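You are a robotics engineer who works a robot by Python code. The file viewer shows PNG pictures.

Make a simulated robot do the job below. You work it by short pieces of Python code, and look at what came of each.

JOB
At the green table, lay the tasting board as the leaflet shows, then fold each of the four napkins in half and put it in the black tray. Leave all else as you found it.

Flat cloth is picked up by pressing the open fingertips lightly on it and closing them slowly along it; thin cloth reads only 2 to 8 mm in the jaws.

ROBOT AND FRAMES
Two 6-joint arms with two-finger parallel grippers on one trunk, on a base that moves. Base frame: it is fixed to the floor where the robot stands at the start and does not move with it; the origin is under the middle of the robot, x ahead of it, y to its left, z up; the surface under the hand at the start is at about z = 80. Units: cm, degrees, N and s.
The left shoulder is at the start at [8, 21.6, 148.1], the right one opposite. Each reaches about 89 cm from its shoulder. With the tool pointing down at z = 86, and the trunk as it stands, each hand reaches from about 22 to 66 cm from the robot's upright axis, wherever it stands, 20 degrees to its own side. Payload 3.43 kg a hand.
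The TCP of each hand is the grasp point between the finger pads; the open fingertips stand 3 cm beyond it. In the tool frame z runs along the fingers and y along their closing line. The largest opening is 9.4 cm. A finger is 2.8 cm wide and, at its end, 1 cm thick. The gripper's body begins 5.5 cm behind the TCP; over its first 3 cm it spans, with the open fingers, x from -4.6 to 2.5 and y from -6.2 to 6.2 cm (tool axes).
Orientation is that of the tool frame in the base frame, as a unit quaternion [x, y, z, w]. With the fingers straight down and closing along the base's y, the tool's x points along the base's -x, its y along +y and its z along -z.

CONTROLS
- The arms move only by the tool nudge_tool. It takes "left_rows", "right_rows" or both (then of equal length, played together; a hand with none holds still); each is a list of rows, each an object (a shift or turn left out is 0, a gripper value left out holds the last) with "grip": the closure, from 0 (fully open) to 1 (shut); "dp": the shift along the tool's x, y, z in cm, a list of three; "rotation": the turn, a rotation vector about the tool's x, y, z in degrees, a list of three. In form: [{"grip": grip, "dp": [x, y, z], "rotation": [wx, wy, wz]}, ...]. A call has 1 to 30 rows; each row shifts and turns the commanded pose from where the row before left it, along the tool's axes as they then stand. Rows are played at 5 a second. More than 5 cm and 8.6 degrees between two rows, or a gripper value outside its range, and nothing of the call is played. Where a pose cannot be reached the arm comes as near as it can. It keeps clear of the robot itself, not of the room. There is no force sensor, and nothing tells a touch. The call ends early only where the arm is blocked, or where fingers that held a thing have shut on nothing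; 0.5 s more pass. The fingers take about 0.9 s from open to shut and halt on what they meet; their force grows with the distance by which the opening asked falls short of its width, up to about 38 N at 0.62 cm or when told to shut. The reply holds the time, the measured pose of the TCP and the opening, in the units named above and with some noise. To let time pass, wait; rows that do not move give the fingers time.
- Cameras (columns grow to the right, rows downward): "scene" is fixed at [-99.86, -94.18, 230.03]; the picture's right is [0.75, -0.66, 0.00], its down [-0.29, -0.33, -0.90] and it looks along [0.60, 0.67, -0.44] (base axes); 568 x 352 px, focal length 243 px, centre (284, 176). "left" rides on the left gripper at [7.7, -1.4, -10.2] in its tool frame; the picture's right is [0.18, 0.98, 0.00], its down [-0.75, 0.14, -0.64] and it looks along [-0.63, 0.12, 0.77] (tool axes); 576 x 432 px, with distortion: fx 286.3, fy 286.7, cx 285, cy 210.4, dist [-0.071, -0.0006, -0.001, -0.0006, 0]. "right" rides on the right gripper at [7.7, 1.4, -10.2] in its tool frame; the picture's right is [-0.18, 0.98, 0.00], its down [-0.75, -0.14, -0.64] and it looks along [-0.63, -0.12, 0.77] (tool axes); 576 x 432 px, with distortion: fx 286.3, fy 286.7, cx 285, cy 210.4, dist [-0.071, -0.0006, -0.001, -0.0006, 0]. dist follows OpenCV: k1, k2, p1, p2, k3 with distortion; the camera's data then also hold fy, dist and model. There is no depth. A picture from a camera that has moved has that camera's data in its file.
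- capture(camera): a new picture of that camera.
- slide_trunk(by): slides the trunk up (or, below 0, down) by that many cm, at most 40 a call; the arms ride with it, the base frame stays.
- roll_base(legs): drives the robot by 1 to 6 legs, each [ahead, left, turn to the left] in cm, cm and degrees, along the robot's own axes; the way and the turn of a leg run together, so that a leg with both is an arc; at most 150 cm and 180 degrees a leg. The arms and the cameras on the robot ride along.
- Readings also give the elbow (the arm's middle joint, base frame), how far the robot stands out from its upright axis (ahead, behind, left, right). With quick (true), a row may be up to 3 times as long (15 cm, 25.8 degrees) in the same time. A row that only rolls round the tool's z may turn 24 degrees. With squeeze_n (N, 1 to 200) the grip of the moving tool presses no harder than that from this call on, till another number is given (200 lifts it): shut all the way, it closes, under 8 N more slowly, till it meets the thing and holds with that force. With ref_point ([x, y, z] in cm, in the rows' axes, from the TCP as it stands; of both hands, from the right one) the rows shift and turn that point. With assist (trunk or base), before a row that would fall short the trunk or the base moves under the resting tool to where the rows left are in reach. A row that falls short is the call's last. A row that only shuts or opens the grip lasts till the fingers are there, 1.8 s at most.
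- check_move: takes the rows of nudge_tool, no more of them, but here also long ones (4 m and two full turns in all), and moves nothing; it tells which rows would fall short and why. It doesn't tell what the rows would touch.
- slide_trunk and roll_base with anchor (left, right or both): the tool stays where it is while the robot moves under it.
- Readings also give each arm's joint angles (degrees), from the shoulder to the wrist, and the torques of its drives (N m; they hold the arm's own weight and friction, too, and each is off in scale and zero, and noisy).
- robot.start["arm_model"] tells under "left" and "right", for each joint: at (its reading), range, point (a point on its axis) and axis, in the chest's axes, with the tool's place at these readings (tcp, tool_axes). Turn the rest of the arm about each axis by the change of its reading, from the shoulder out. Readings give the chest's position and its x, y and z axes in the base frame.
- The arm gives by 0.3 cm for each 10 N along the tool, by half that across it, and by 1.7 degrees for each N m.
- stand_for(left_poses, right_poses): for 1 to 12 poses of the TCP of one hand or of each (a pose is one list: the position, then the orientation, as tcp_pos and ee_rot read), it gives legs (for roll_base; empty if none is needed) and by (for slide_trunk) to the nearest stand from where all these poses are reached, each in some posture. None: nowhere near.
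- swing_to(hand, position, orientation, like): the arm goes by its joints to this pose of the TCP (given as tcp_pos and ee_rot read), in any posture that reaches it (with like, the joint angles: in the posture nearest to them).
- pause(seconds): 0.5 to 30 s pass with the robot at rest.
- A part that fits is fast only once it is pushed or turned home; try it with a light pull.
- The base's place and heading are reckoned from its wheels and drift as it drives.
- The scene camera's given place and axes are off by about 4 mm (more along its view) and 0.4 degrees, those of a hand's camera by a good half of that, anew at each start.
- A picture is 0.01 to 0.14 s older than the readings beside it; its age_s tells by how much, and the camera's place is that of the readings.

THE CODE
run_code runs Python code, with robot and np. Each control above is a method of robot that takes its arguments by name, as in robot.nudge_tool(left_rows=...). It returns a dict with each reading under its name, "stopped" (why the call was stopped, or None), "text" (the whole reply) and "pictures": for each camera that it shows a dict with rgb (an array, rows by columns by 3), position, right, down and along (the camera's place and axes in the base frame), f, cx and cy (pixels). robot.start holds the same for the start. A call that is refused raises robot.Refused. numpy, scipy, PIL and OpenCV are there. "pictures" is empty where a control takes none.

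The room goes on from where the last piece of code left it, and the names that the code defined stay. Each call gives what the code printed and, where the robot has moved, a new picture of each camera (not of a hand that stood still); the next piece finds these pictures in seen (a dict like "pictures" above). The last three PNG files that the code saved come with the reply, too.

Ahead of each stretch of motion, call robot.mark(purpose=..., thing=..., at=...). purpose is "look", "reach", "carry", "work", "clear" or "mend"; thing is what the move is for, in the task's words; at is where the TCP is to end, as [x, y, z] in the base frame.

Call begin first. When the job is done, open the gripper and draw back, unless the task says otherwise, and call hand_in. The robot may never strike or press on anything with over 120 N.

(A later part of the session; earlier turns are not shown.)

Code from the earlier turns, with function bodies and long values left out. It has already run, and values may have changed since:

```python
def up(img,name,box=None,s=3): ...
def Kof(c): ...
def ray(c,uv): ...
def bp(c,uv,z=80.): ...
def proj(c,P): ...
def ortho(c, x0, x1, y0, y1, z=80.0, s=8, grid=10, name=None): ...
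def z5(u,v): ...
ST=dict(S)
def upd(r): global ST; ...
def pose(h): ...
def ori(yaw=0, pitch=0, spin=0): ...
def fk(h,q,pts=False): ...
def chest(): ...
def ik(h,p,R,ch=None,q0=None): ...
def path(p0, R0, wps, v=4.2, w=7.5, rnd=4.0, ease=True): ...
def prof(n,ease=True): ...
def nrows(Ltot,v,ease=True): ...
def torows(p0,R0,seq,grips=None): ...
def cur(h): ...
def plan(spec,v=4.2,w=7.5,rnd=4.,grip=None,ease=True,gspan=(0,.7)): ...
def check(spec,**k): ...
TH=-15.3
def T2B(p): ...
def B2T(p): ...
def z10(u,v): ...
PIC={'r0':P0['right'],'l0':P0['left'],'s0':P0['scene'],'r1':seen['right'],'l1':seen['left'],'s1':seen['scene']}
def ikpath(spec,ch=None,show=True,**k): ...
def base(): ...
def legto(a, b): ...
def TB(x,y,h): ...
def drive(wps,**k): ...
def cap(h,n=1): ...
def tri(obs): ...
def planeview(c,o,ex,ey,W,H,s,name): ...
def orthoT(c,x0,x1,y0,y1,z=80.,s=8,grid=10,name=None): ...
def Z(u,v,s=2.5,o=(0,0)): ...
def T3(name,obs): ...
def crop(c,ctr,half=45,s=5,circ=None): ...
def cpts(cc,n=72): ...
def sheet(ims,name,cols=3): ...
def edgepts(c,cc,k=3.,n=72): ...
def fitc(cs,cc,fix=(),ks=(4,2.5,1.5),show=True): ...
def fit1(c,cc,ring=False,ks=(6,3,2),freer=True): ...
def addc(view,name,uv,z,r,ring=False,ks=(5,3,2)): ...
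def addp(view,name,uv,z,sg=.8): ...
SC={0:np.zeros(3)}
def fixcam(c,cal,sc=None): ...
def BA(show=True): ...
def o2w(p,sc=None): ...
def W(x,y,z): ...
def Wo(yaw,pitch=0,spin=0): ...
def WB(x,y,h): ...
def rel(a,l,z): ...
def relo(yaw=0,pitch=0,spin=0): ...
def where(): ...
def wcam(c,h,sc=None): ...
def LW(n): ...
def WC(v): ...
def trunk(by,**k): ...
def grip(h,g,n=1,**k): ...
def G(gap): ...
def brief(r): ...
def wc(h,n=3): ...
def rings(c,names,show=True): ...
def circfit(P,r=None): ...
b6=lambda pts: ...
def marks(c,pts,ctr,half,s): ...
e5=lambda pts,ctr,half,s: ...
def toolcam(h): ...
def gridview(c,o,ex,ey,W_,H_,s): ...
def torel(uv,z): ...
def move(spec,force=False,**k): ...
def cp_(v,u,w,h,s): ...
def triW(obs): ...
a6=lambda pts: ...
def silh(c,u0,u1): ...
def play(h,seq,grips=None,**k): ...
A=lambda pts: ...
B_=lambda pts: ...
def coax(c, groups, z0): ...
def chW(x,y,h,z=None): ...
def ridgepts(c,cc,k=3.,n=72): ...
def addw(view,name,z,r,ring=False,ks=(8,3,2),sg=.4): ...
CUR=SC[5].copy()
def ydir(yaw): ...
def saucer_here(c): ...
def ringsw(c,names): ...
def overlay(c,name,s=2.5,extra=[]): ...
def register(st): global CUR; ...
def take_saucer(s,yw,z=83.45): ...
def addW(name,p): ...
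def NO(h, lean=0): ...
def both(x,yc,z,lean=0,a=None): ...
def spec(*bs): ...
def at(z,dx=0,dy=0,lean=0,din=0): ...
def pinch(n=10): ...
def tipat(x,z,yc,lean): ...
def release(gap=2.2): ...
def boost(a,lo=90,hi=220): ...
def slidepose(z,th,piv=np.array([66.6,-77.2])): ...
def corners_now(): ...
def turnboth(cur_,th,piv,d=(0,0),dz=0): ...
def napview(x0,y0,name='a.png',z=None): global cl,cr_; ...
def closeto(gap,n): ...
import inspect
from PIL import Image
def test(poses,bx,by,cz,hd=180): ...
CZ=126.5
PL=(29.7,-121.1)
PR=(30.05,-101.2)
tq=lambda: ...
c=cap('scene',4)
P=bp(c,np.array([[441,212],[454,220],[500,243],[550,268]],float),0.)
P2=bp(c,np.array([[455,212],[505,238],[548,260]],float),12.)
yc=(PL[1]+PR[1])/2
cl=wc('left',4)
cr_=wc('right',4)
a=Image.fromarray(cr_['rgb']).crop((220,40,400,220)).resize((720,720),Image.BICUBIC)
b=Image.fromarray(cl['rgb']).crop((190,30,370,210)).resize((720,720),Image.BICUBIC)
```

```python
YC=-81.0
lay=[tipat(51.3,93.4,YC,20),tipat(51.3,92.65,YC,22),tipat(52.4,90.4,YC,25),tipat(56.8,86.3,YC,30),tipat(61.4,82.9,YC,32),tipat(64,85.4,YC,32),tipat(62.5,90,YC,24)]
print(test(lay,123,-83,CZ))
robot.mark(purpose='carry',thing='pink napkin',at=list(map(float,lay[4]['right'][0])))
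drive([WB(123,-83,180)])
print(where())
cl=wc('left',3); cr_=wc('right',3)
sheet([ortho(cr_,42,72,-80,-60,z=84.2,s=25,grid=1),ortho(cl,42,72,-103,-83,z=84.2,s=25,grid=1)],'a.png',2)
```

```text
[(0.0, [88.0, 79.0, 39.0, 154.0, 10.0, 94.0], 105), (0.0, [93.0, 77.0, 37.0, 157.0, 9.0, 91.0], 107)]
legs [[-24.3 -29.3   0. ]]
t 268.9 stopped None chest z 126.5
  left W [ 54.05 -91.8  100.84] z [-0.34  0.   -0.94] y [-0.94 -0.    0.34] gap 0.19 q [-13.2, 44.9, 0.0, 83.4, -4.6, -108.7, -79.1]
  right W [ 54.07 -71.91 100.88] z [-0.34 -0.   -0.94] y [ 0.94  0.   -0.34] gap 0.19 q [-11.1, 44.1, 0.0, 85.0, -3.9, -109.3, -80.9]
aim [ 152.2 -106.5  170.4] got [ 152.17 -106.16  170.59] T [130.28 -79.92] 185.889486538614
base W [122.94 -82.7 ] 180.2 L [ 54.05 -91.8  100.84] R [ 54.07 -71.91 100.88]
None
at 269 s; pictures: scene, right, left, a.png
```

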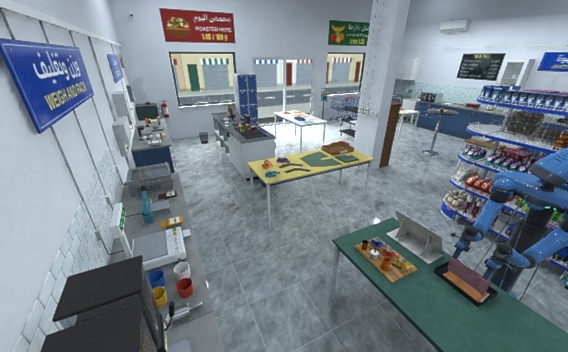

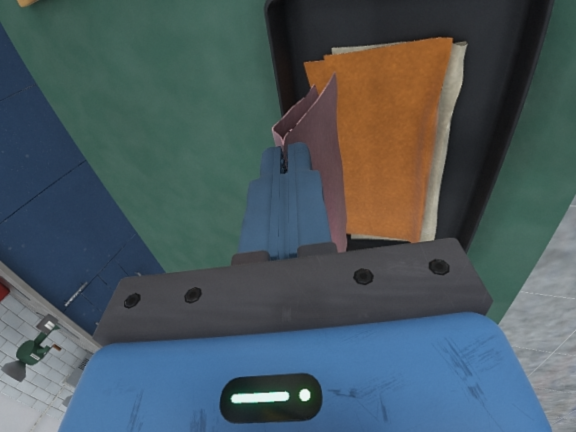

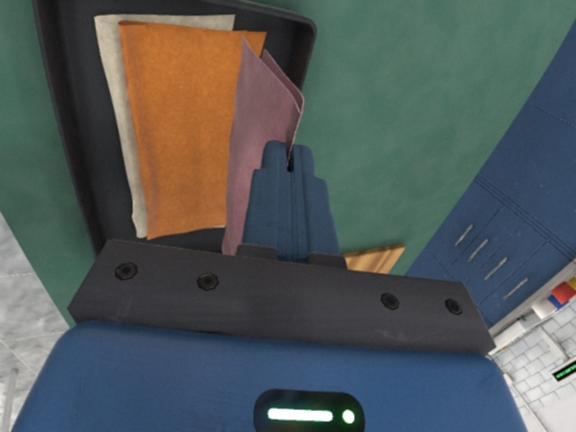

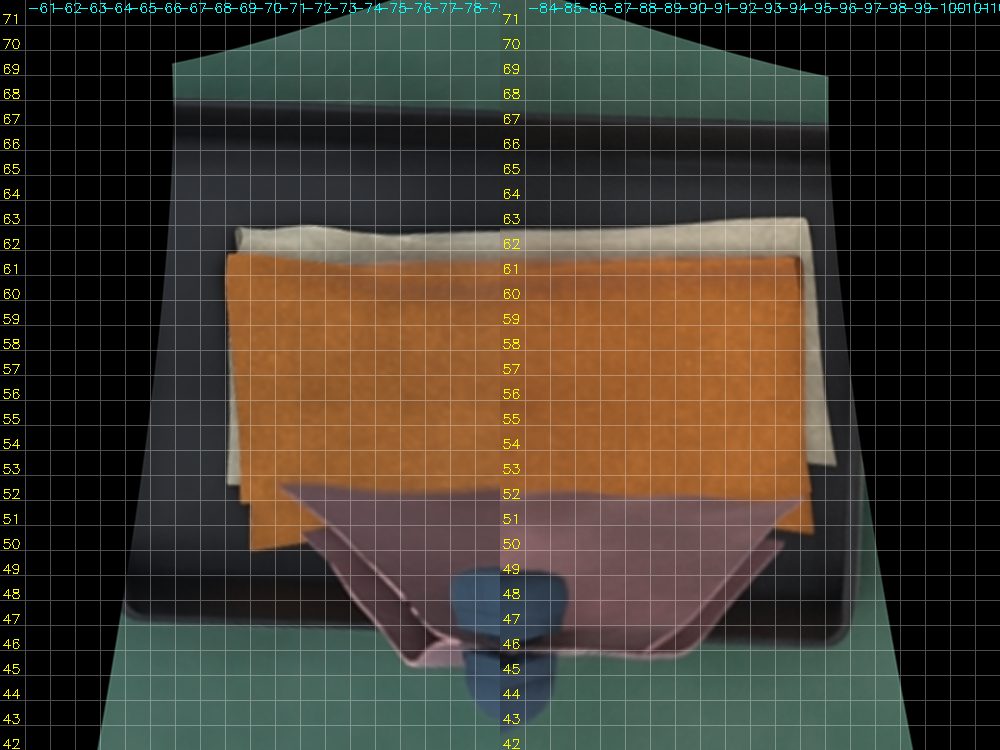

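```python
move(spec(lay[0]),keep=True)
move(spec(*lay[1:5]),v=1.5,rnd=1.5,keep=True)
cl,cr_=corners_now()
```

```text
left 2 rows maxerr 0.0 margin [ 93.  80.  67. 159.  11.  93.] end [ -14.   44.    0.   76.   -5. -100.  -78.]
right 2 rows maxerr 0.0 margin [ 97.  81.  65. 160.  10.  91.] end [ -10.   43.    0.   78.   -3. -101.  -81.]
t 271.5 stopped None chest z 126.5
  left W [ 52.37 -90.88  96.28] z [-0.34  0.   -0.94] y [-0.94 -0.    0.34] gap 0.19 q [-13.6, 44.1, 0.0, 75.6, -4.5, -100.2, -78.0]
  right W [ 52.36 -70.96  96.21] z [-0.34 -0.   -0.94] y [ 0.94  0.   -0.34] gap 0.19 q [-9.9, 42.7, 0.0, 78.2, -3.3, -101.1, -81.3]
left 13 rows maxerr 0.0 margin [ 89.  81.  47. 155.  16.  94.] end [-18.  15.   0. 100.  -9. -85. -74.]
right 13 rows maxerr 0.0 margin [ 94.  80.  45. 157.  15.  91.] end [-13.  14.   0. 102.  -7. -85. -78.]
t 274.8 stopped None chest z 126.5
  left W [ 63.12 -90.9   85.49] z [-0.53 -0.   -0.85] y [-0.85 -0.    0.53] gap 0.19 q [-18.2, 15.0, 0.0, 100.6, -9.8, -84.8, -73.6]
  right W [ 63.02 -71.    85.48] z [-0.53 -0.01 -0.85] y [ 0.85  0.   -0.53] gap 0.19 q [-13.3, 13.8, 0.0, 102.5, -6.8, -85.0, -78.0]
at 275 s; pictures: scene, right, left, b.png
```

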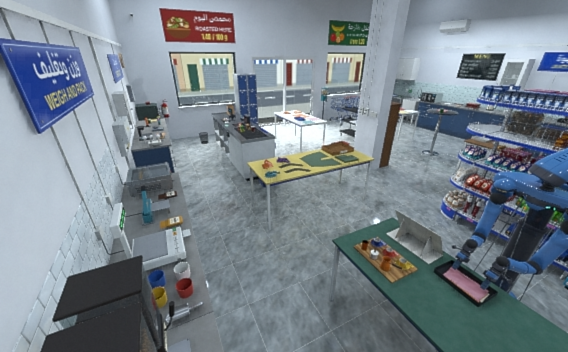

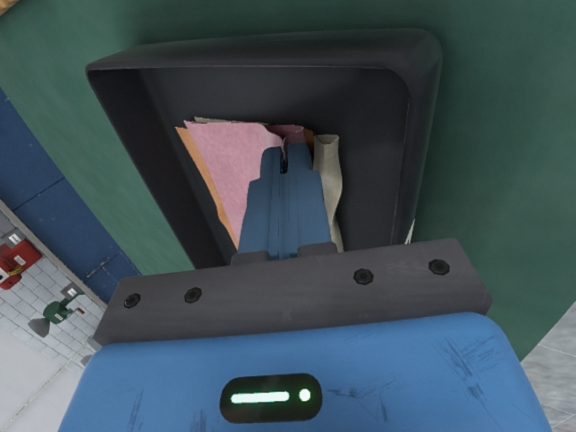

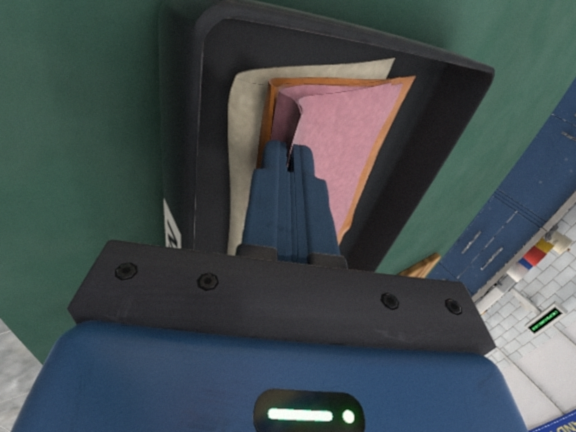

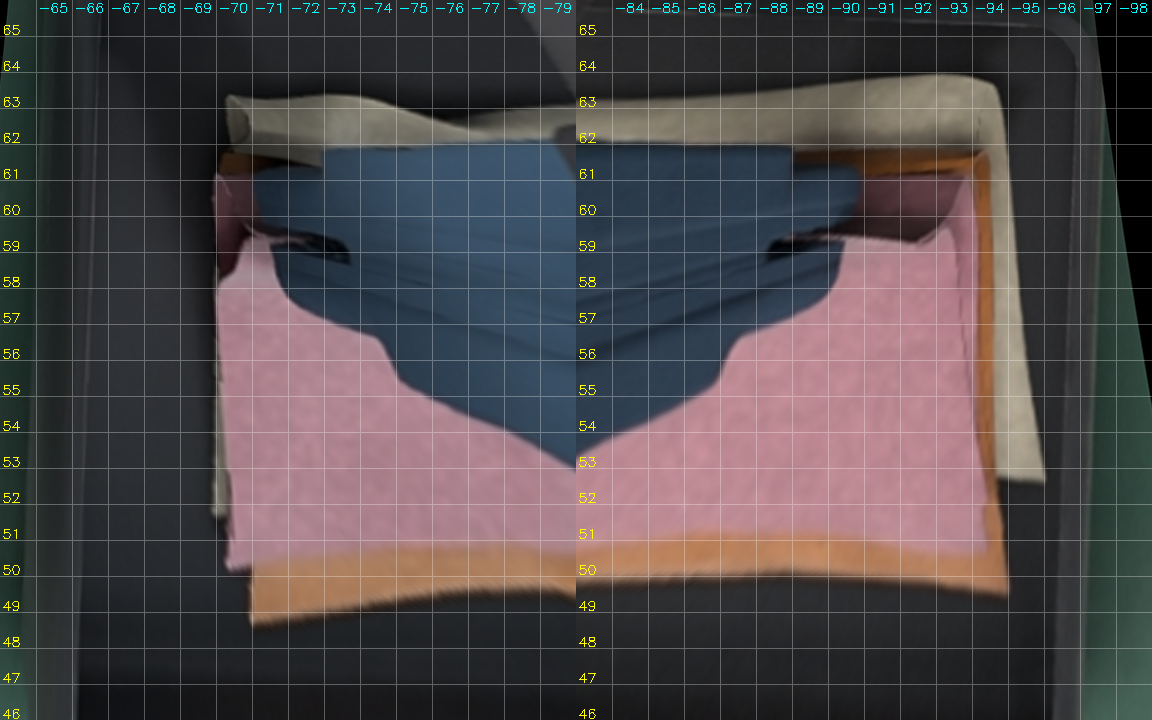

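```python
robot.mark(purpose='clear',thing='pink napkin',at=list(map(float,tipat(54,91,YC,12)['right'][0])))
release()
cl=wc('left',4)
Image.fromarray(cl['rgb']).crop((120,170,230,280)).resize((880,880),Image.BICUBIC).save('a.png')
wd=[tipat(63.8,85.6,YC,32),tipat(62,90.5,YC,24),tipat(54,91,YC,12)]
print(test(wd,123,-83,CZ))
print(test([both(123-70.6,-83,92,4)],123,-83,CZ),test([both(123-70.6,-83,93,8)],123,-83,CZ))
```

```text
[(0.0, [88.0, 79.0, 39.0, 154.0, 10.0, 95.0], 73), (0.0, [93.0, 78.0, 37.0, 157.0, 9.0, 91.0], 76)]
[(0.0, [96.0, 72.0, 53.0, 163.0, 13.0, 93.0], 55), (0.0, [96.0, 72.0, 53.0, 163.0, 13.0, 93.0], 55)] [(0.0, [96.0, 75.0, 59.0, 162.0, 12.0, 93.0], 61), (0.0, [96.0, 75.0, 59.0, 162.0, 12.0, 93.0], 61)]
at 276 s; pictures: scene, right, left, a.png
```

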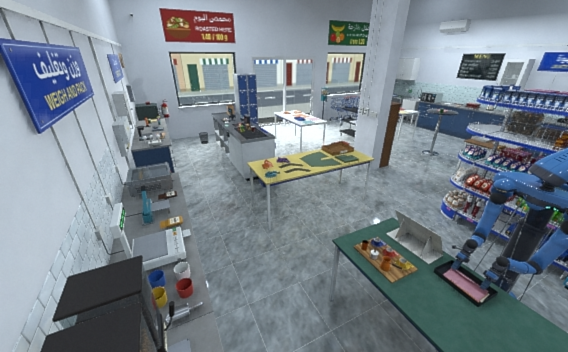

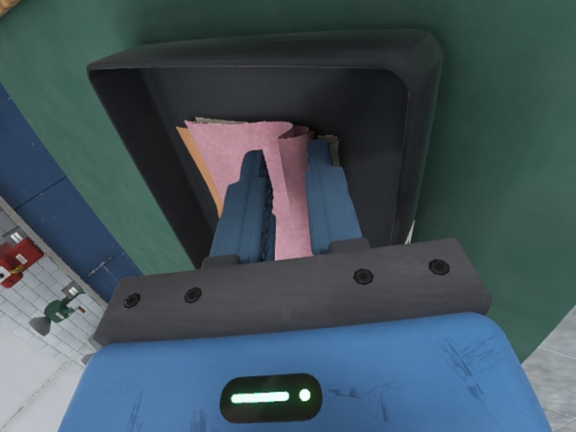

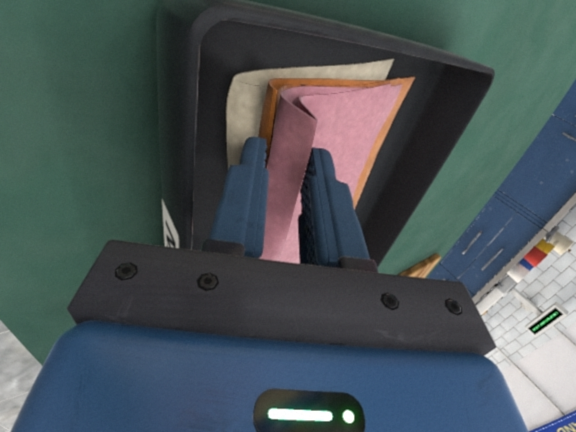

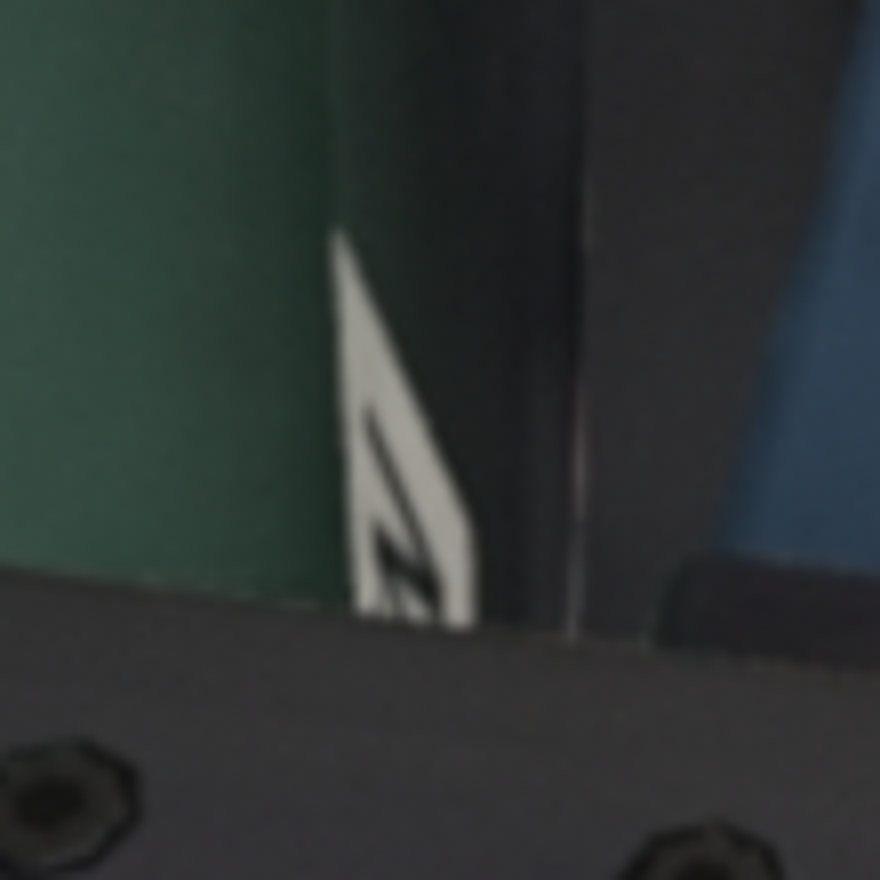

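```python
robot.mark(purpose='clear',thing='pink napkin',at=list(map(float,both(52.4,-82.7,92,2)['right'][0])))
move(spec(tipat(62.5,83.2,YC,31),tipat(63.6,85.8,YC,30),tipat(61,89.5,YC,22),both(52.6,-82.5,92,2)),v=3,rnd=1.0,grip={'left':G(5.2),'right':G(5.2)},gspan=(0.55,1.0),keep=True)
cl,cr_=corners_now()
```

```text
left 9 rows maxerr 0.0 margin [ 89.  71.  42. 155.   8.  93.] end [ -11.   53.    0.   51.   -0. -103.  -79.]
right 9 rows maxerr 0.0 margin [ 93.  71.  40. 157.   8.  92.] end [ -10.   53.    0.   52.   -0. -103.  -80.]
t 278.5 stopped None chest z 126.5
  left W [ 52.7  -92.47  92.08] z [-0.03 -0.   -1.  ] y [-1.    0.    0.03] gap 5.22 q [-10.9, 53.2, 0.0, 52.1, -0.4, -103.4, -79.3]
  right W [ 52.61 -72.47  92.05] z [-0.04 -0.   -1.  ] y [ 1.    0.   -0.04] gap 5.15 q [-10.2, 52.9, 0.0, 52.6, -0.2, -103.5, -79.8]
at 279 s; pictures: scene, right, left, b.png
```

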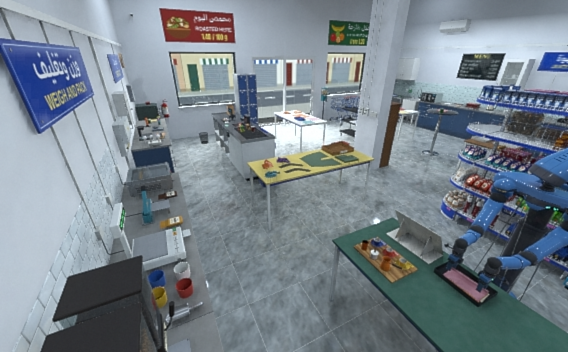

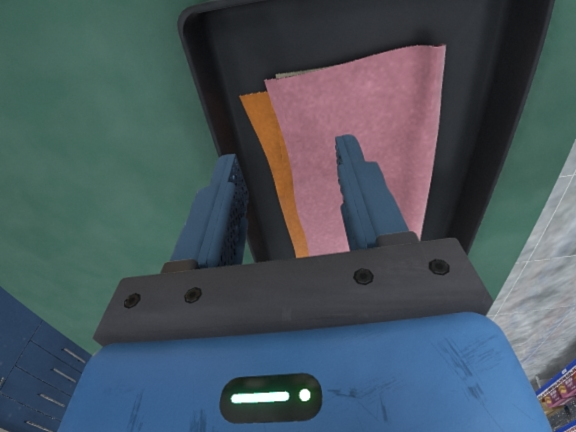

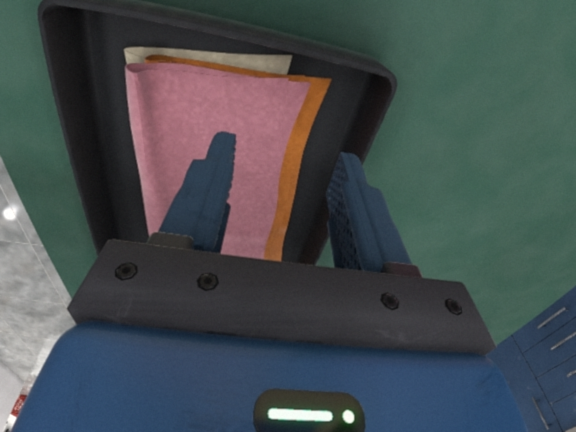

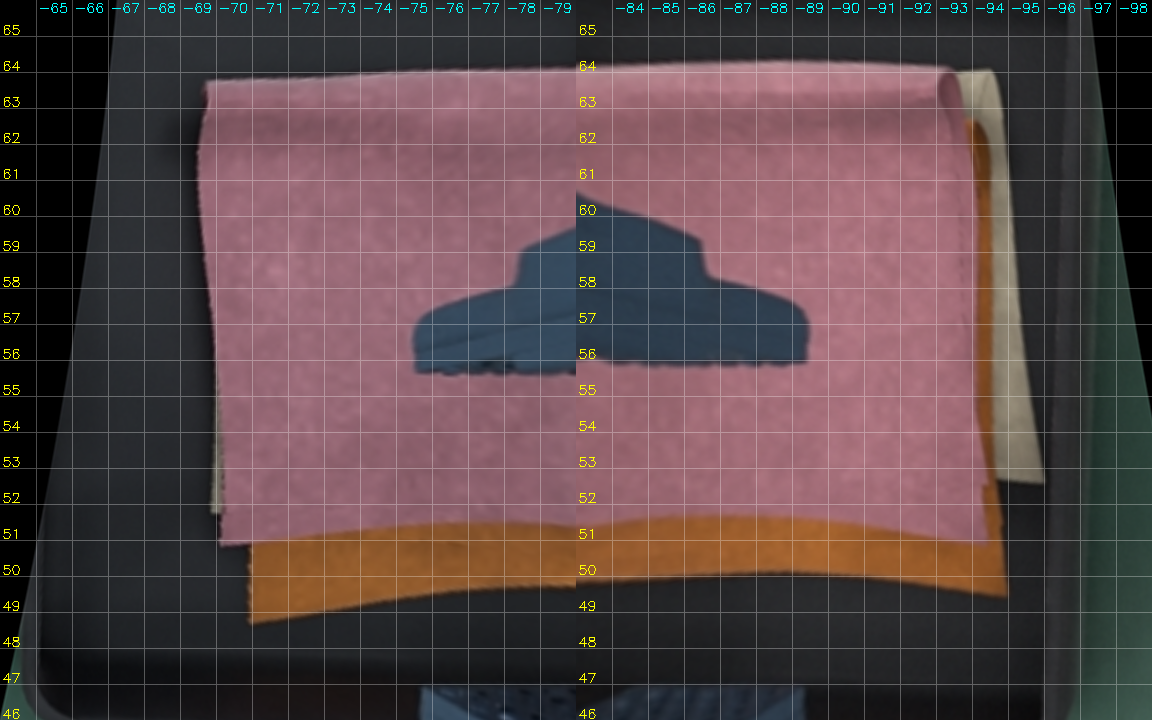

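```python
print(list(PIC.keys()))
good=[]
for v in PIC:
    try:
        c_=WC(v)
    except Exception as e:
        continue
    d=np.array([30,-165,80.])-c_['position']
    if d@c_['along']>5:
        u=proj(c_,np.array([[30,-165,80.]]))
        u=np.ravel(u)
        if 0<u[0]<576 and 0<u[1]<432: good.append(v); print(v,u.round(),c_['position'].round())
if good: sheet([PIC[v]['rgb'] for v in good[:6]],'a.png',3)
```

```text
['r0', 'l0', 's0', 'r1', 'l1', 's1', 'r2', 'l2', 's2', 'r3', 'l3', 's3', 'r4', 'l4', 'l5', 'r5', 'r6', 'l6', 'r7', 'r8', 'r9', 'r10', 'l10', 'r11', 'r12', 'r13', 'r14', 'r15', 'r17', 'r18', 'r19', 'r20', 'r21', 'r22', 'r23', 'r24', 'r25', 'r26', 'r27', 'r28', 'r29', 'r30', 'l31', 'r31', 'r32', 'l32', 'l33', 'r33', 'l34', 'r34', 'l35', 'r35', 'l36', 'r36']
r3 [146. 288.] [ 20.   0. 123.]
r4 [433. 267.] [ 47.  -3. 123.]
l4 [275. 273.] [ 82.  -8. 120.]
l5 [528. 211.] [110. -21. 111.]
r5 [433. 267.] [ 47.  -3. 123.]
r6 [327. 367.] [ 36.   4. 111.]
l6 [159. 375.] [ 63.   8. 110.]
r8 [395. 351.] [  6. -29. 101.]
r9 [368. 365.] [ 18. -13.  99.]
r14 [105. 199.] [ 32. -90.  99.]
r15 [434. 208.] [ 32. -91.  95.]
r24 [  8. 421.] [ 21. -21.  97.]
r25 [  7. 426.] [ 21. -21.  96.]
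r26 [179. 210.] [ 17. -48. 103.]
l32 [485. 269.] [  82. -110.  109.]
r33 [259. 390.] [ 62. -63. 107.]
r34 [261. 398.] [ 61. -63. 105.]
r35 [222. 344.] [  59. -104.  105.]
r36 [290. 366.] [ 59. -67. 110.]
at 279 s; pictures: a.png
```

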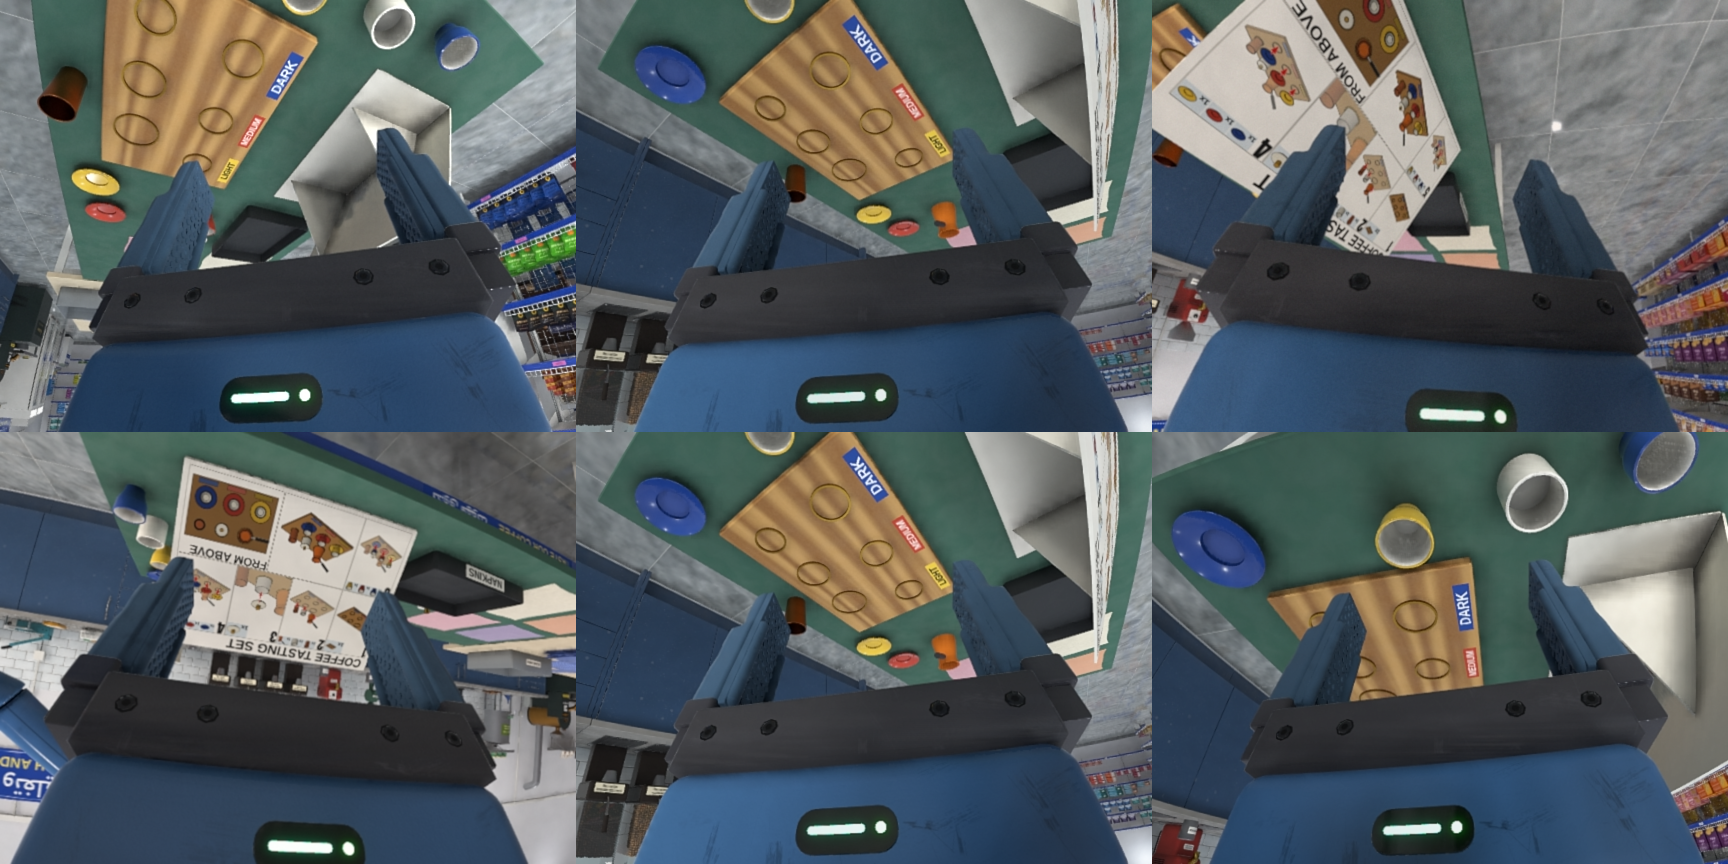

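```python
ims=[]
for v in ('l5','l32','r14','r15'):
    c_=WC(v); u=np.ravel(proj(c_,np.array([[30,-165,80.]])))
    ims.append(crop(PIC[v],u,half=75,s=4))
sheet(ims,'a.png',2)
```

```text
at 279 s; pictures: a.png
```

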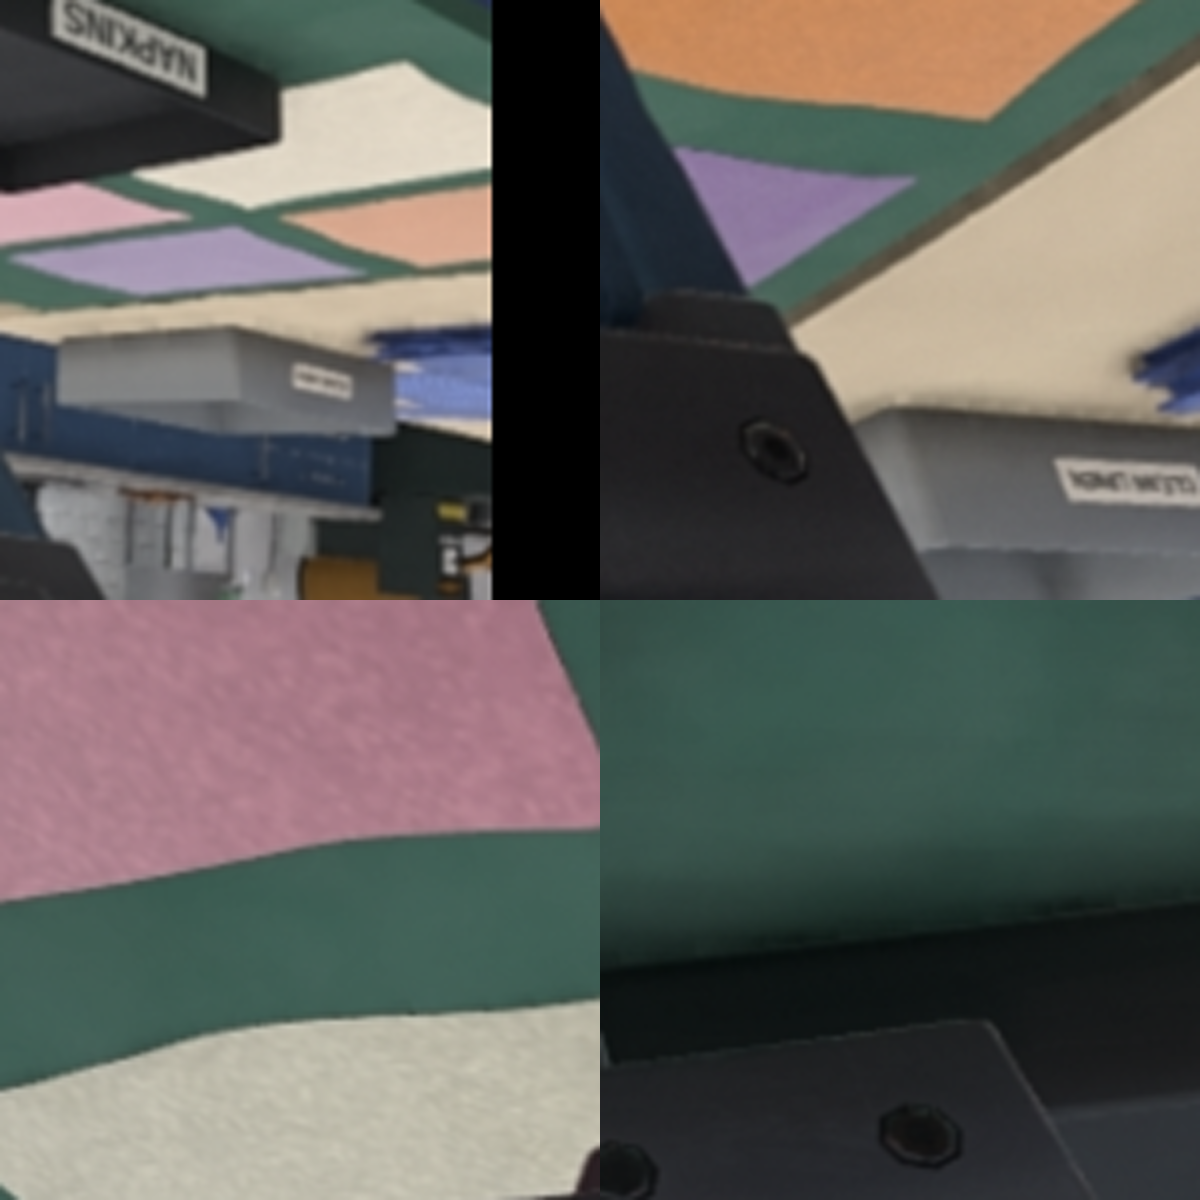

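```python
c_=WC('l32'); u=np.ravel(proj(c_,np.array([[30,-165,80.]]))).round()
f=lambda px,py:[u[0]+(px-300)/4,u[1]+(py-300)/4]
print(bp(c_,np.array([f(295,408),f(590,428),f(255,425),f(315,178),f(390,122),f(200,330),f(590,50)]),79.8))
c_=WC('l5'); u=np.ravel(proj(c_,np.array([[30,-165,80.]]))).round()
print(bp(c_,np.array([f(60,340),f(235,328),f(392,362),f(5,260),f(235,226),f(368,272),f(140,296)]),79.8))
```

```text
[[  13.82 -178.34   79.8 ]
 [  14.14 -206.81   79.8 ]
 [  10.   -177.96   79.8 ]
 [  42.2  -155.64   79.8 ]
 [  47.31 -155.48   79.8 ]
 [  24.66 -162.09   79.8 ]
 [  54.06 -160.07   79.8 ]]
[[ -13.52 -180.58   79.8 ]
 [  13.08 -180.63   79.8 ]
 [  15.93 -214.43   79.8 ]
 [  16.8  -131.69   79.8 ]
 [  42.79 -131.36   79.8 ]
 [  42.02 -155.89   79.8 ]
 [  16.15 -156.25   79.8 ]]
at 279 s; pictures: none, as the robot has not moved
```

```python
robot.mark(purpose='reach',thing='lavender napkin',at=list(map(float,W(30,-132.5,83))))
drive([WB(100.5,-142.5,180)])
print(where())
napview(30,-142)
```

```text
legs [[22.7 59.9 -0.2]]
t 286.4 stopped stopped in leg 1: the robot was blocked (the scanner: something stands in the base's way); the commanded pose is now the measured one chest z 126.5
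  left W [  31.91 -149.65   92.09] z [-0.03 -0.   -1.  ] y [-1.   -0.    0.03] gap 5.22 q [-10.9, 53.2, 0.0, 52.2, -0.4, -103.3, -79.3]
  right W [  31.78 -129.65   92.04] z [-0.04 -0.   -1.  ] y [ 1.    0.01 -0.04] gap 5.15 q [-10.2, 52.8, 0.0, 52.8, -0.2, -103.5, -79.8]
t: 286.4
left_tcp_pos: [51.25, -157.01, 92.09]
left_ee_rot: [-0.647, 0.763, 0.013, -0.011]
left_finger_gap: 5.22
left_joint angles: [-10.9, 53.2, 0.0, 52.2, -0.4, -103.3, -79.3]
left_joint torques: [0.05, 22.07, 0.21, 6.72, -0.07, -0.07, 0.06]
left_elbow: [81.7, -168.0, 107.8]
right_tcp_pos: [54.46, -137.27, 92.04]
right_ee_rot: [0.761, 0.648, -0.013, -0.013]
right_finger_gap: 5.15
right_joint angles: [-10.2, 52.8, 0.0, 52.8, -0.2, -103.5, -79.8]
right_joint torques: [-0.5, 21.13, -0.15, 7.43, -0.01, 0.03, -0.07]
right_elbow: [86.8, -136.8, 107.6]
trunk travel left (down, up): [-59.7, 24.3]
robot x, y, heading: [122.71, -158.9, 170.5]
stands out: [75.0, 36.0, 37.0, 36.0]
chest position: [122.32, -158.82, 126.5]
chest axes: [[-0.9869, 0.161, -0.0003], [-0.161, -0.9869, 0.0], [-0.0003, 0.0001, 1.0]]
stopped in leg 1: the robot was blocked (the scanner: something stands in the base's way); the commanded pose is now the measured one
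aim [ 120.1 -161.4  170.4] got [ 122.32 -158.82  170.73] T [ 115.38 -138.59] 186.03455354479146
base W [ 102.29 -139.6 ] 180.3 L [  31.91 -149.65   92.09] R [  31.78 -129.65   92.04]
None
at 286 s; pictures: scene, right, left, a.png
```

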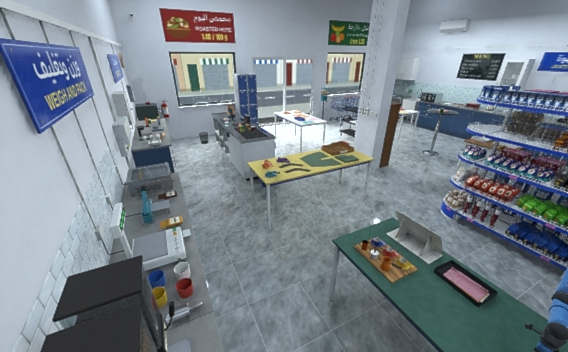

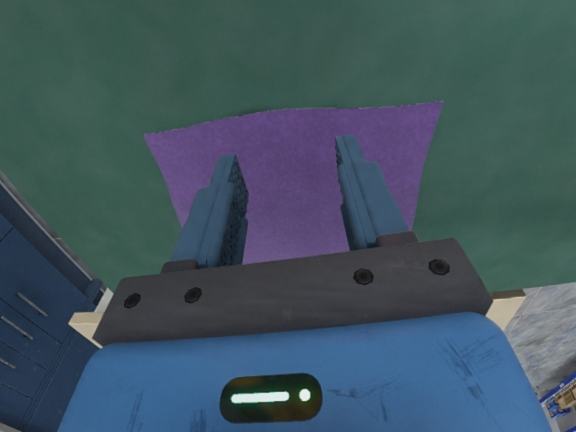

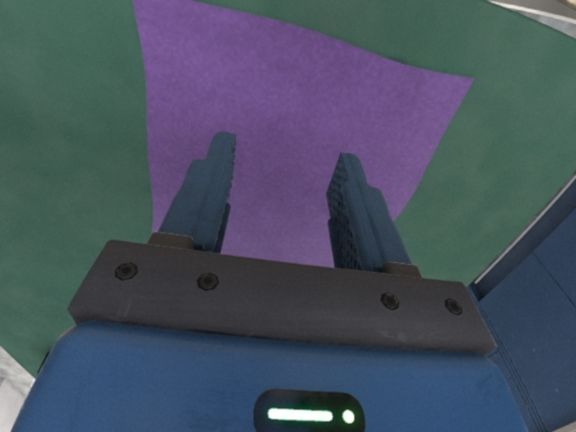

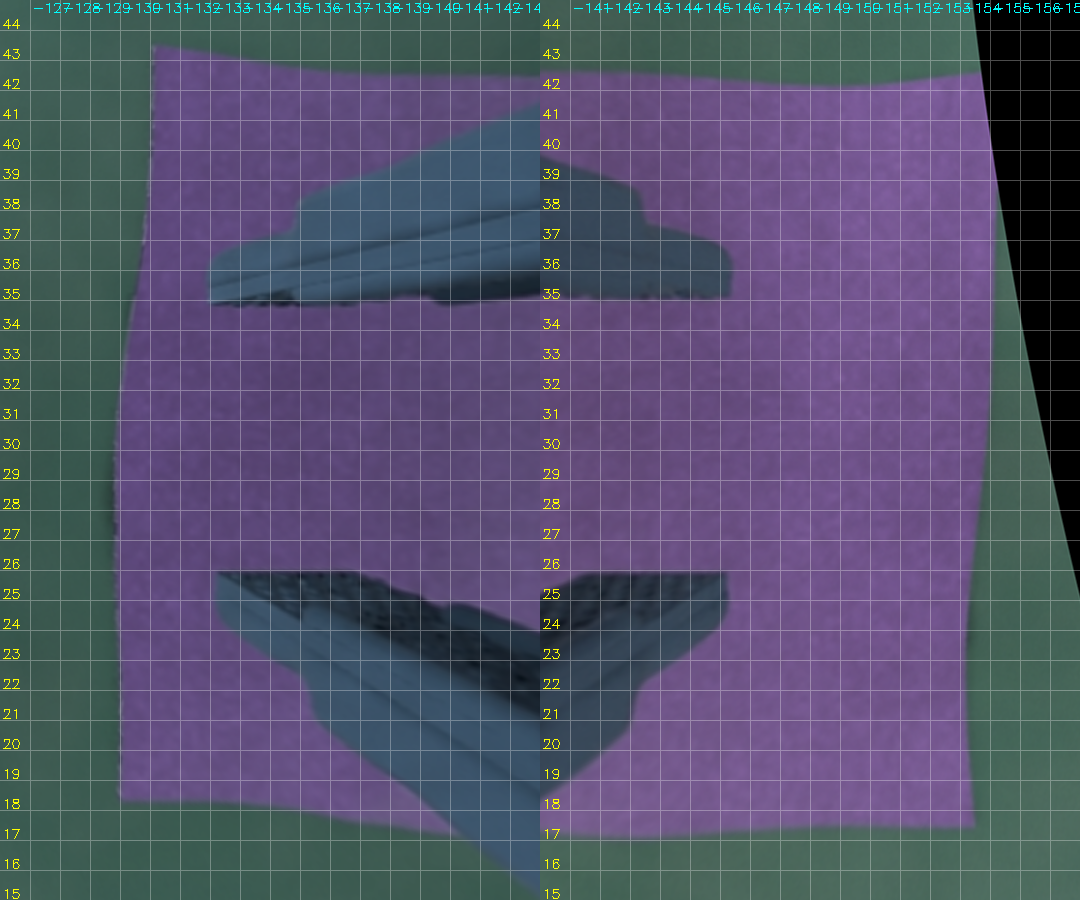

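```python
PL=(29.35,-152.3); PR=(30.1,-132.4)
b=base(); bw=o2w([b[0],b[1],0]); hd=b[2]+CUR[2]-TH; print(bw,hd)
for cz in (126.5,125,124,123,122,121,120):
    print(cz,test([at(86),at(82.7)],bw[0],bw[1],cz,hd), test([at(90,lean=5),at(98,lean=19),tipat(28.7,98.2,-142.3,24)],bw[0],bw[1],cz,hd))
for cz in (124,123,122):
  for bx in (123,126,128):
    print(cz,bx,test([tipat(52,98.4,YC,24)]+lay[:5]+[tipat(63.6,86,YC,30),tipat(61,90,YC,26)],bx,-83,cz))
```

```text
[ 102.29 -139.6     0.  ] 180.3258611230478
126.5 [(0.94, [99.0, 57.0, 10.0, 164.0, 36.0, 90.0], 12), (0.93, [95.0, 57.0, 10.0, 164.0, 36.0, 95.0], 12)] [(0.0, [98.0, 68.0, 42.0, 160.0, 13.0, 90.0], 79), (0.0, [93.0, 68.0, 41.0, 158.0, 14.0, 94.0], 76)]
125 [(0.59, [99.0, 58.0, 10.0, 164.0, 30.0, 90.0], 12), (0.57, [95.0, 58.0, 10.0, 164.0, 30.0, 95.0], 12)] [(0.0, [98.0, 68.0, 44.0, 160.0, 12.0, 89.0], 79), (0.0, [93.0, 68.0, 44.0, 158.0, 13.0, 94.0], 77)]
124 [(0.37, [99.0, 58.0, 10.0, 164.0, 27.0, 90.0], 12), (0.35, [95.0, 57.0, 10.0, 164.0, 26.0, 95.0], 12)] [(0.0, [98.0, 68.0, 45.0, 160.0, 10.0, 89.0], 80), (0.0, [93.0, 68.0, 45.0, 158.0, 11.0, 94.0], 77)]
123 [(0.15, [99.0, 57.0, 10.0, 164.0, 24.0, 90.0], 12), (0.14, [95.0, 57.0, 10.0, 164.0, 24.0, 95.0], 12)] [(0.0, [98.0, 68.0, 46.0, 160.0, 9.0, 89.0], 80), (0.0, [93.0, 68.0, 46.0, 158.0, 10.0, 94.0], 77)]
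122 [(0.0, [99.0, 58.0, 16.0, 164.0, 22.0, 90.0], 18), (0.0, [95.0, 59.0, 16.0, 164.0, 22.0, 95.0], 18)] [(0.0, [98.0, 67.0, 47.0, 160.0, 8.0, 89.0], 80), (0.0, [93.0, 67.0, 47.0, 158.0, 9.0, 93.0], 77)]
121 [(0.0, [99.0, 60.0, 22.0, 164.0, 20.0, 90.0], 24), (0.0, [95.0, 61.0, 22.0, 164.0, 20.0, 95.0], 24)] [(0.0, [98.0, 67.0, 48.0, 160.0, 7.0, 89.0], 80), (0.0, [93.0, 67.0, 48.0, 158.0, 8.0, 93.0], 77)]
120 [(0.0, [99.0, 61.0, 26.0, 164.0, 18.0, 90.0], 28), (0.0, [95.0, 61.0, 26.0, 164.0, 18.0, 95.0], 28)] [(0.0, [98.0, 66.0, 49.0, 160.0, 6.0, 89.0], 80), (0.0, [93.0, 66.0, 49.0, 158.0, 7.0, 93.0], 78)]
124 123 [(0.0, [88.0, 78.0, 38.0, 154.0, 7.0, 93.0], 105), (0.0, [93.0, 79.0, 35.0, 157.0, 6.0, 90.0], 107)]
124 126 [(0.0, [89.0, 73.0, 44.0, 155.0, 12.0, 93.0], 98), (0.0, [94.0, 75.0, 41.0, 158.0, 11.0, 90.0], 100)]
124 128 [(0.0, [90.0, 69.0, 48.0, 155.0, 14.0, 93.0], 93), (0.0, [95.0, 71.0, 46.0, 158.0, 14.0, 90.0], 95)]
123 123 [(0.0, [88.0, 77.0, 37.0, 154.0, 6.0, 93.0], 105), (0.0, [93.0, 78.0, 35.0, 157.0, 5.0, 90.0], 108)]
123 126 [(0.0, [89.0, 72.0, 43.0, 155.0, 11.0, 93.0], 99), (0.0, [94.0, 74.0, 41.0, 158.0, 10.0, 90.0], 101)]
123 128 [(0.0, [90.0, 69.0, 47.0, 155.0, 13.0, 93.0], 94), (0.0, [95.0, 70.0, 45.0, 158.0, 12.0, 90.0], 96)]
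122 123 [(0.0, [88.0, 76.0, 36.0, 154.0, 5.0, 93.0], 106), (0.0, [93.0, 77.0, 34.0, 157.0, 4.0, 90.0], 108)]
122 126 [(0.0, [89.0, 72.0, 42.0, 155.0, 9.0, 93.0], 99), (0.0, [94.0, 73.0, 40.0, 158.0, 9.0, 90.0], 101)]
122 128 [(0.0, [90.0, 68.0, 46.0, 155.0, 12.0, 93.0], 94), (0.0, [95.0, 70.0, 44.0, 158.0, 11.0, 90.0], 97)]
at 286 s; pictures: none, as the robot has not moved
```

```python
CZ=120.5
print(test([tipat(52,98.4,YC,24)]+lay[:5]+[tipat(63.6,86,YC,30),tipat(61,90,YC,26)],126,-83,CZ))
robot.mark(purpose='reach',thing='lavender napkin',at=list(map(float,W(*PR,82.78))))
trunk(CZ-ST['chest position'][2])
move(spec(at(84.6)),keep=True)
print(tq())
napview(30,-142)
```

```text
[(0.0, [89.0, 70.0, 41.0, 155.0, 7.0, 93.0], 100), (0.0, [94.0, 71.0, 39.0, 158.0, 7.0, 90.0], 102)]
trunk None [122.35, -158.82, 120.53]
left 1 rows maxerr 0.0 margin [ 99.  62.  29. 164.  22.  90.] end [ -8.  62.   0.  31.  -0. -93. -82.]
right 1 rows maxerr 0.0 margin [ 95.  62.  29. 164.  22.  95.] end [-12.  62.   0.  31.   0. -93. -77.]
t 288.9 stopped None chest z 120.53
  left W [  29.36 -152.34   84.38] z [ 0. -0. -1.] y [-1. -0. -0.] gap 5.22 q [-8.2, 62.0, 0.0, 31.4, -0.2, -93.4, -82.0]
  right W [  30.07 -132.4    84.52] z [ 0. -0. -1.] y [ 1. -0.  0.] gap 5.15 q [-12.2, 62.2, 0.0, 31.2, 0.2, -93.5, -77.5]
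{'left': [-0.1, 23.1, 0.2, 6.7, 0.0, -0.1, 0.0], 'right': [-0.4, 22.2, -0.2, 7.2, -0.0, -0.1, -0.0]}
at 289 s; pictures: scene, right, left, a.png
```

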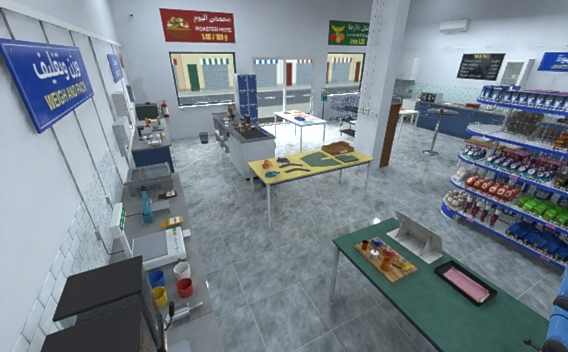

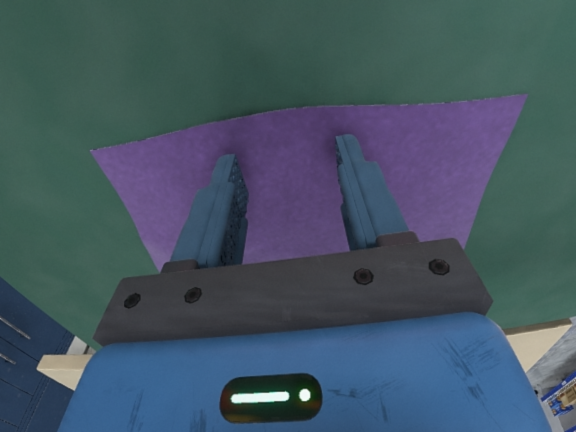

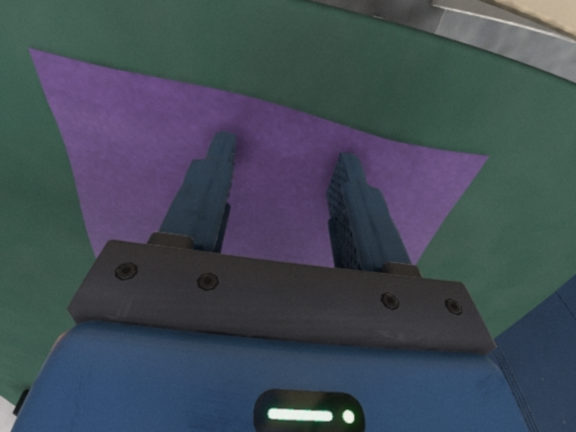

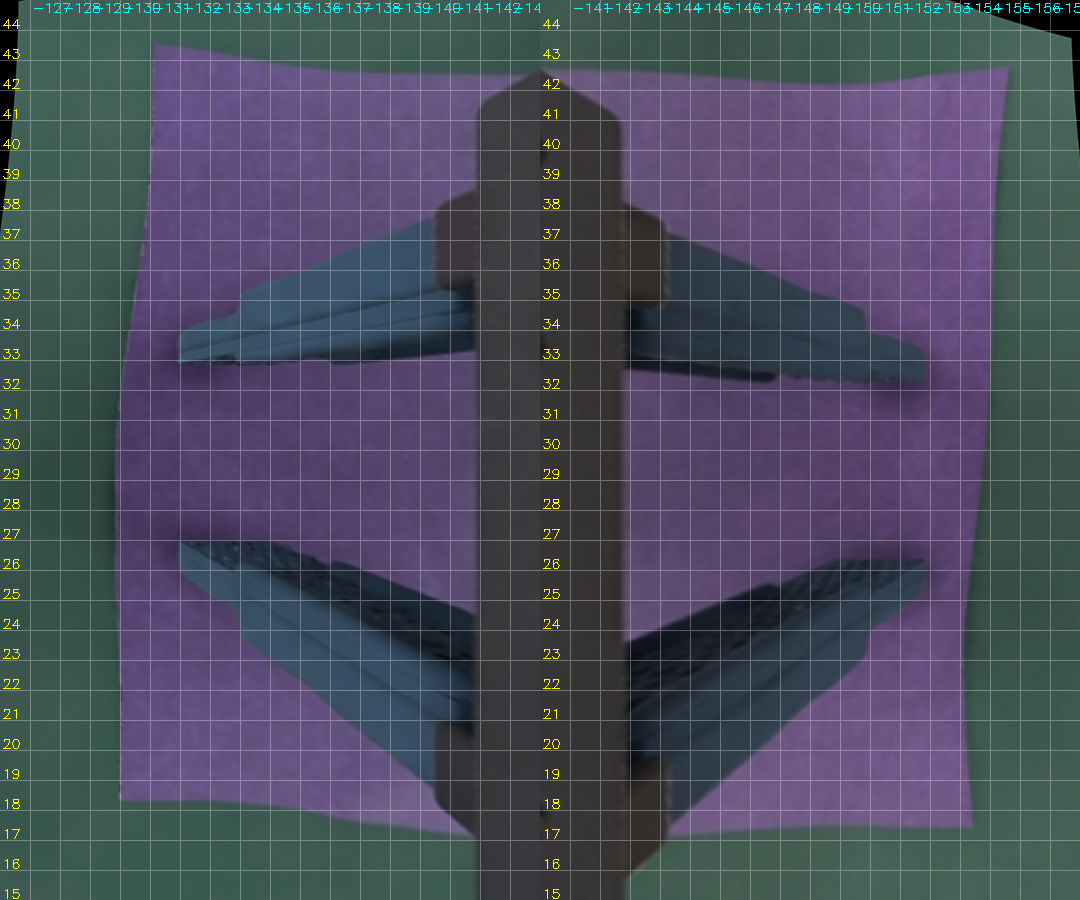

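```python
tg={'left':at(82.9)['left'],'right':at(82.8)['right']}
move(spec(tg),v=1.2,keep=True)
print(tq())
```

```text
left 2 rows maxerr 0.0 margin [ 99.  61.  25. 164.  23.  90.] end [ -8.  63.   0.  27.  -0. -90. -82.]
right 2 rows maxerr 0.0 margin [ 95.  61.  25. 164.  23.  95.] end [-12.  63.   0.  27.   0. -90. -77.]
t 289.8 stopped None chest z 120.55
  left W [  29.35 -152.32   83.11] z [-0. -0. -1.] y [-1. -0.  0.] gap 5.22 q [-8.1, 63.0, 0.0, 26.7, -0.2, -89.6, -82.0]
  right W [  30.1  -132.35   83.12] z [-0. -0. -1.] y [ 1. -0. -0.] gap 5.12 q [-12.2, 62.9, 0.0, 26.9, 0.1, -89.8, -77.5]
{'left': [0.4, 19.7, 0.1, 4.8, -0.1, -0.1, 0.0], 'right': [-0.1, 19.1, -0.2, 4.7, -0.0, -0.3, -0.1]}
at 290 s; pictures: scene, right, left
```

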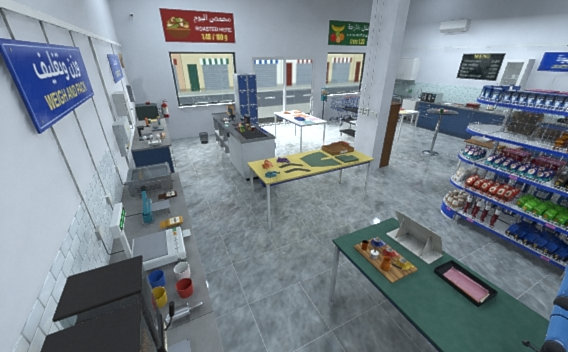

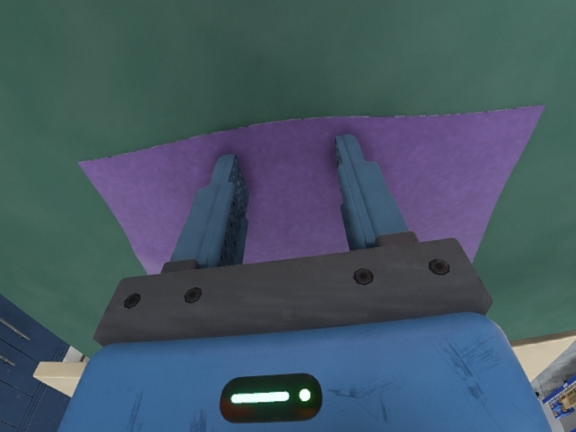

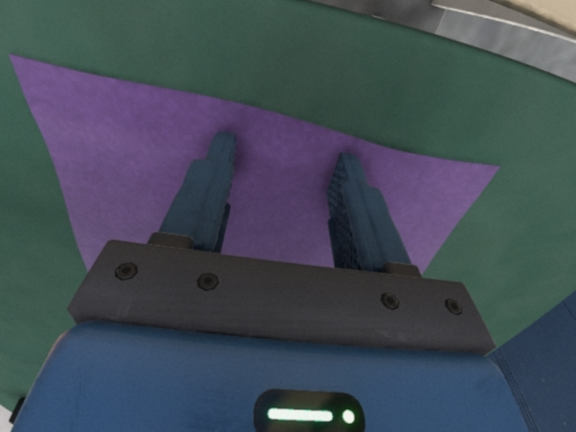

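```python
robot.mark(purpose='work',thing='lavender napkin',at=list(map(float,W(*PR,82.9))))
pinch()
print(tq())
napview(30,-142)
```

```text
t 295.8 stopped None chest z 120.53
  left W [  29.36 -152.29   83.11] z [-0.  0. -1.] y [-1. -0.  0.] gap 0.19 q [-8.1, 63.1, 0.0, 26.4, 0.2, -89.5, -82.1]
  right W [  30.13 -132.39   83.12] z [-0. -0. -1.] y [ 1. -0. -0.] gap 0.22 q [-12.2, 62.6, 0.0, 27.6, 0.0, -90.0, -77.4]
{'left': [0.2, 20.7, -0.0, 5.2, 0.0, 0.1, 0.1], 'right': [-0.3, 19.7, -0.4, 5.6, -0.0, 0.1, -0.1]}
at 296 s; pictures: scene, right, left, a.png
```

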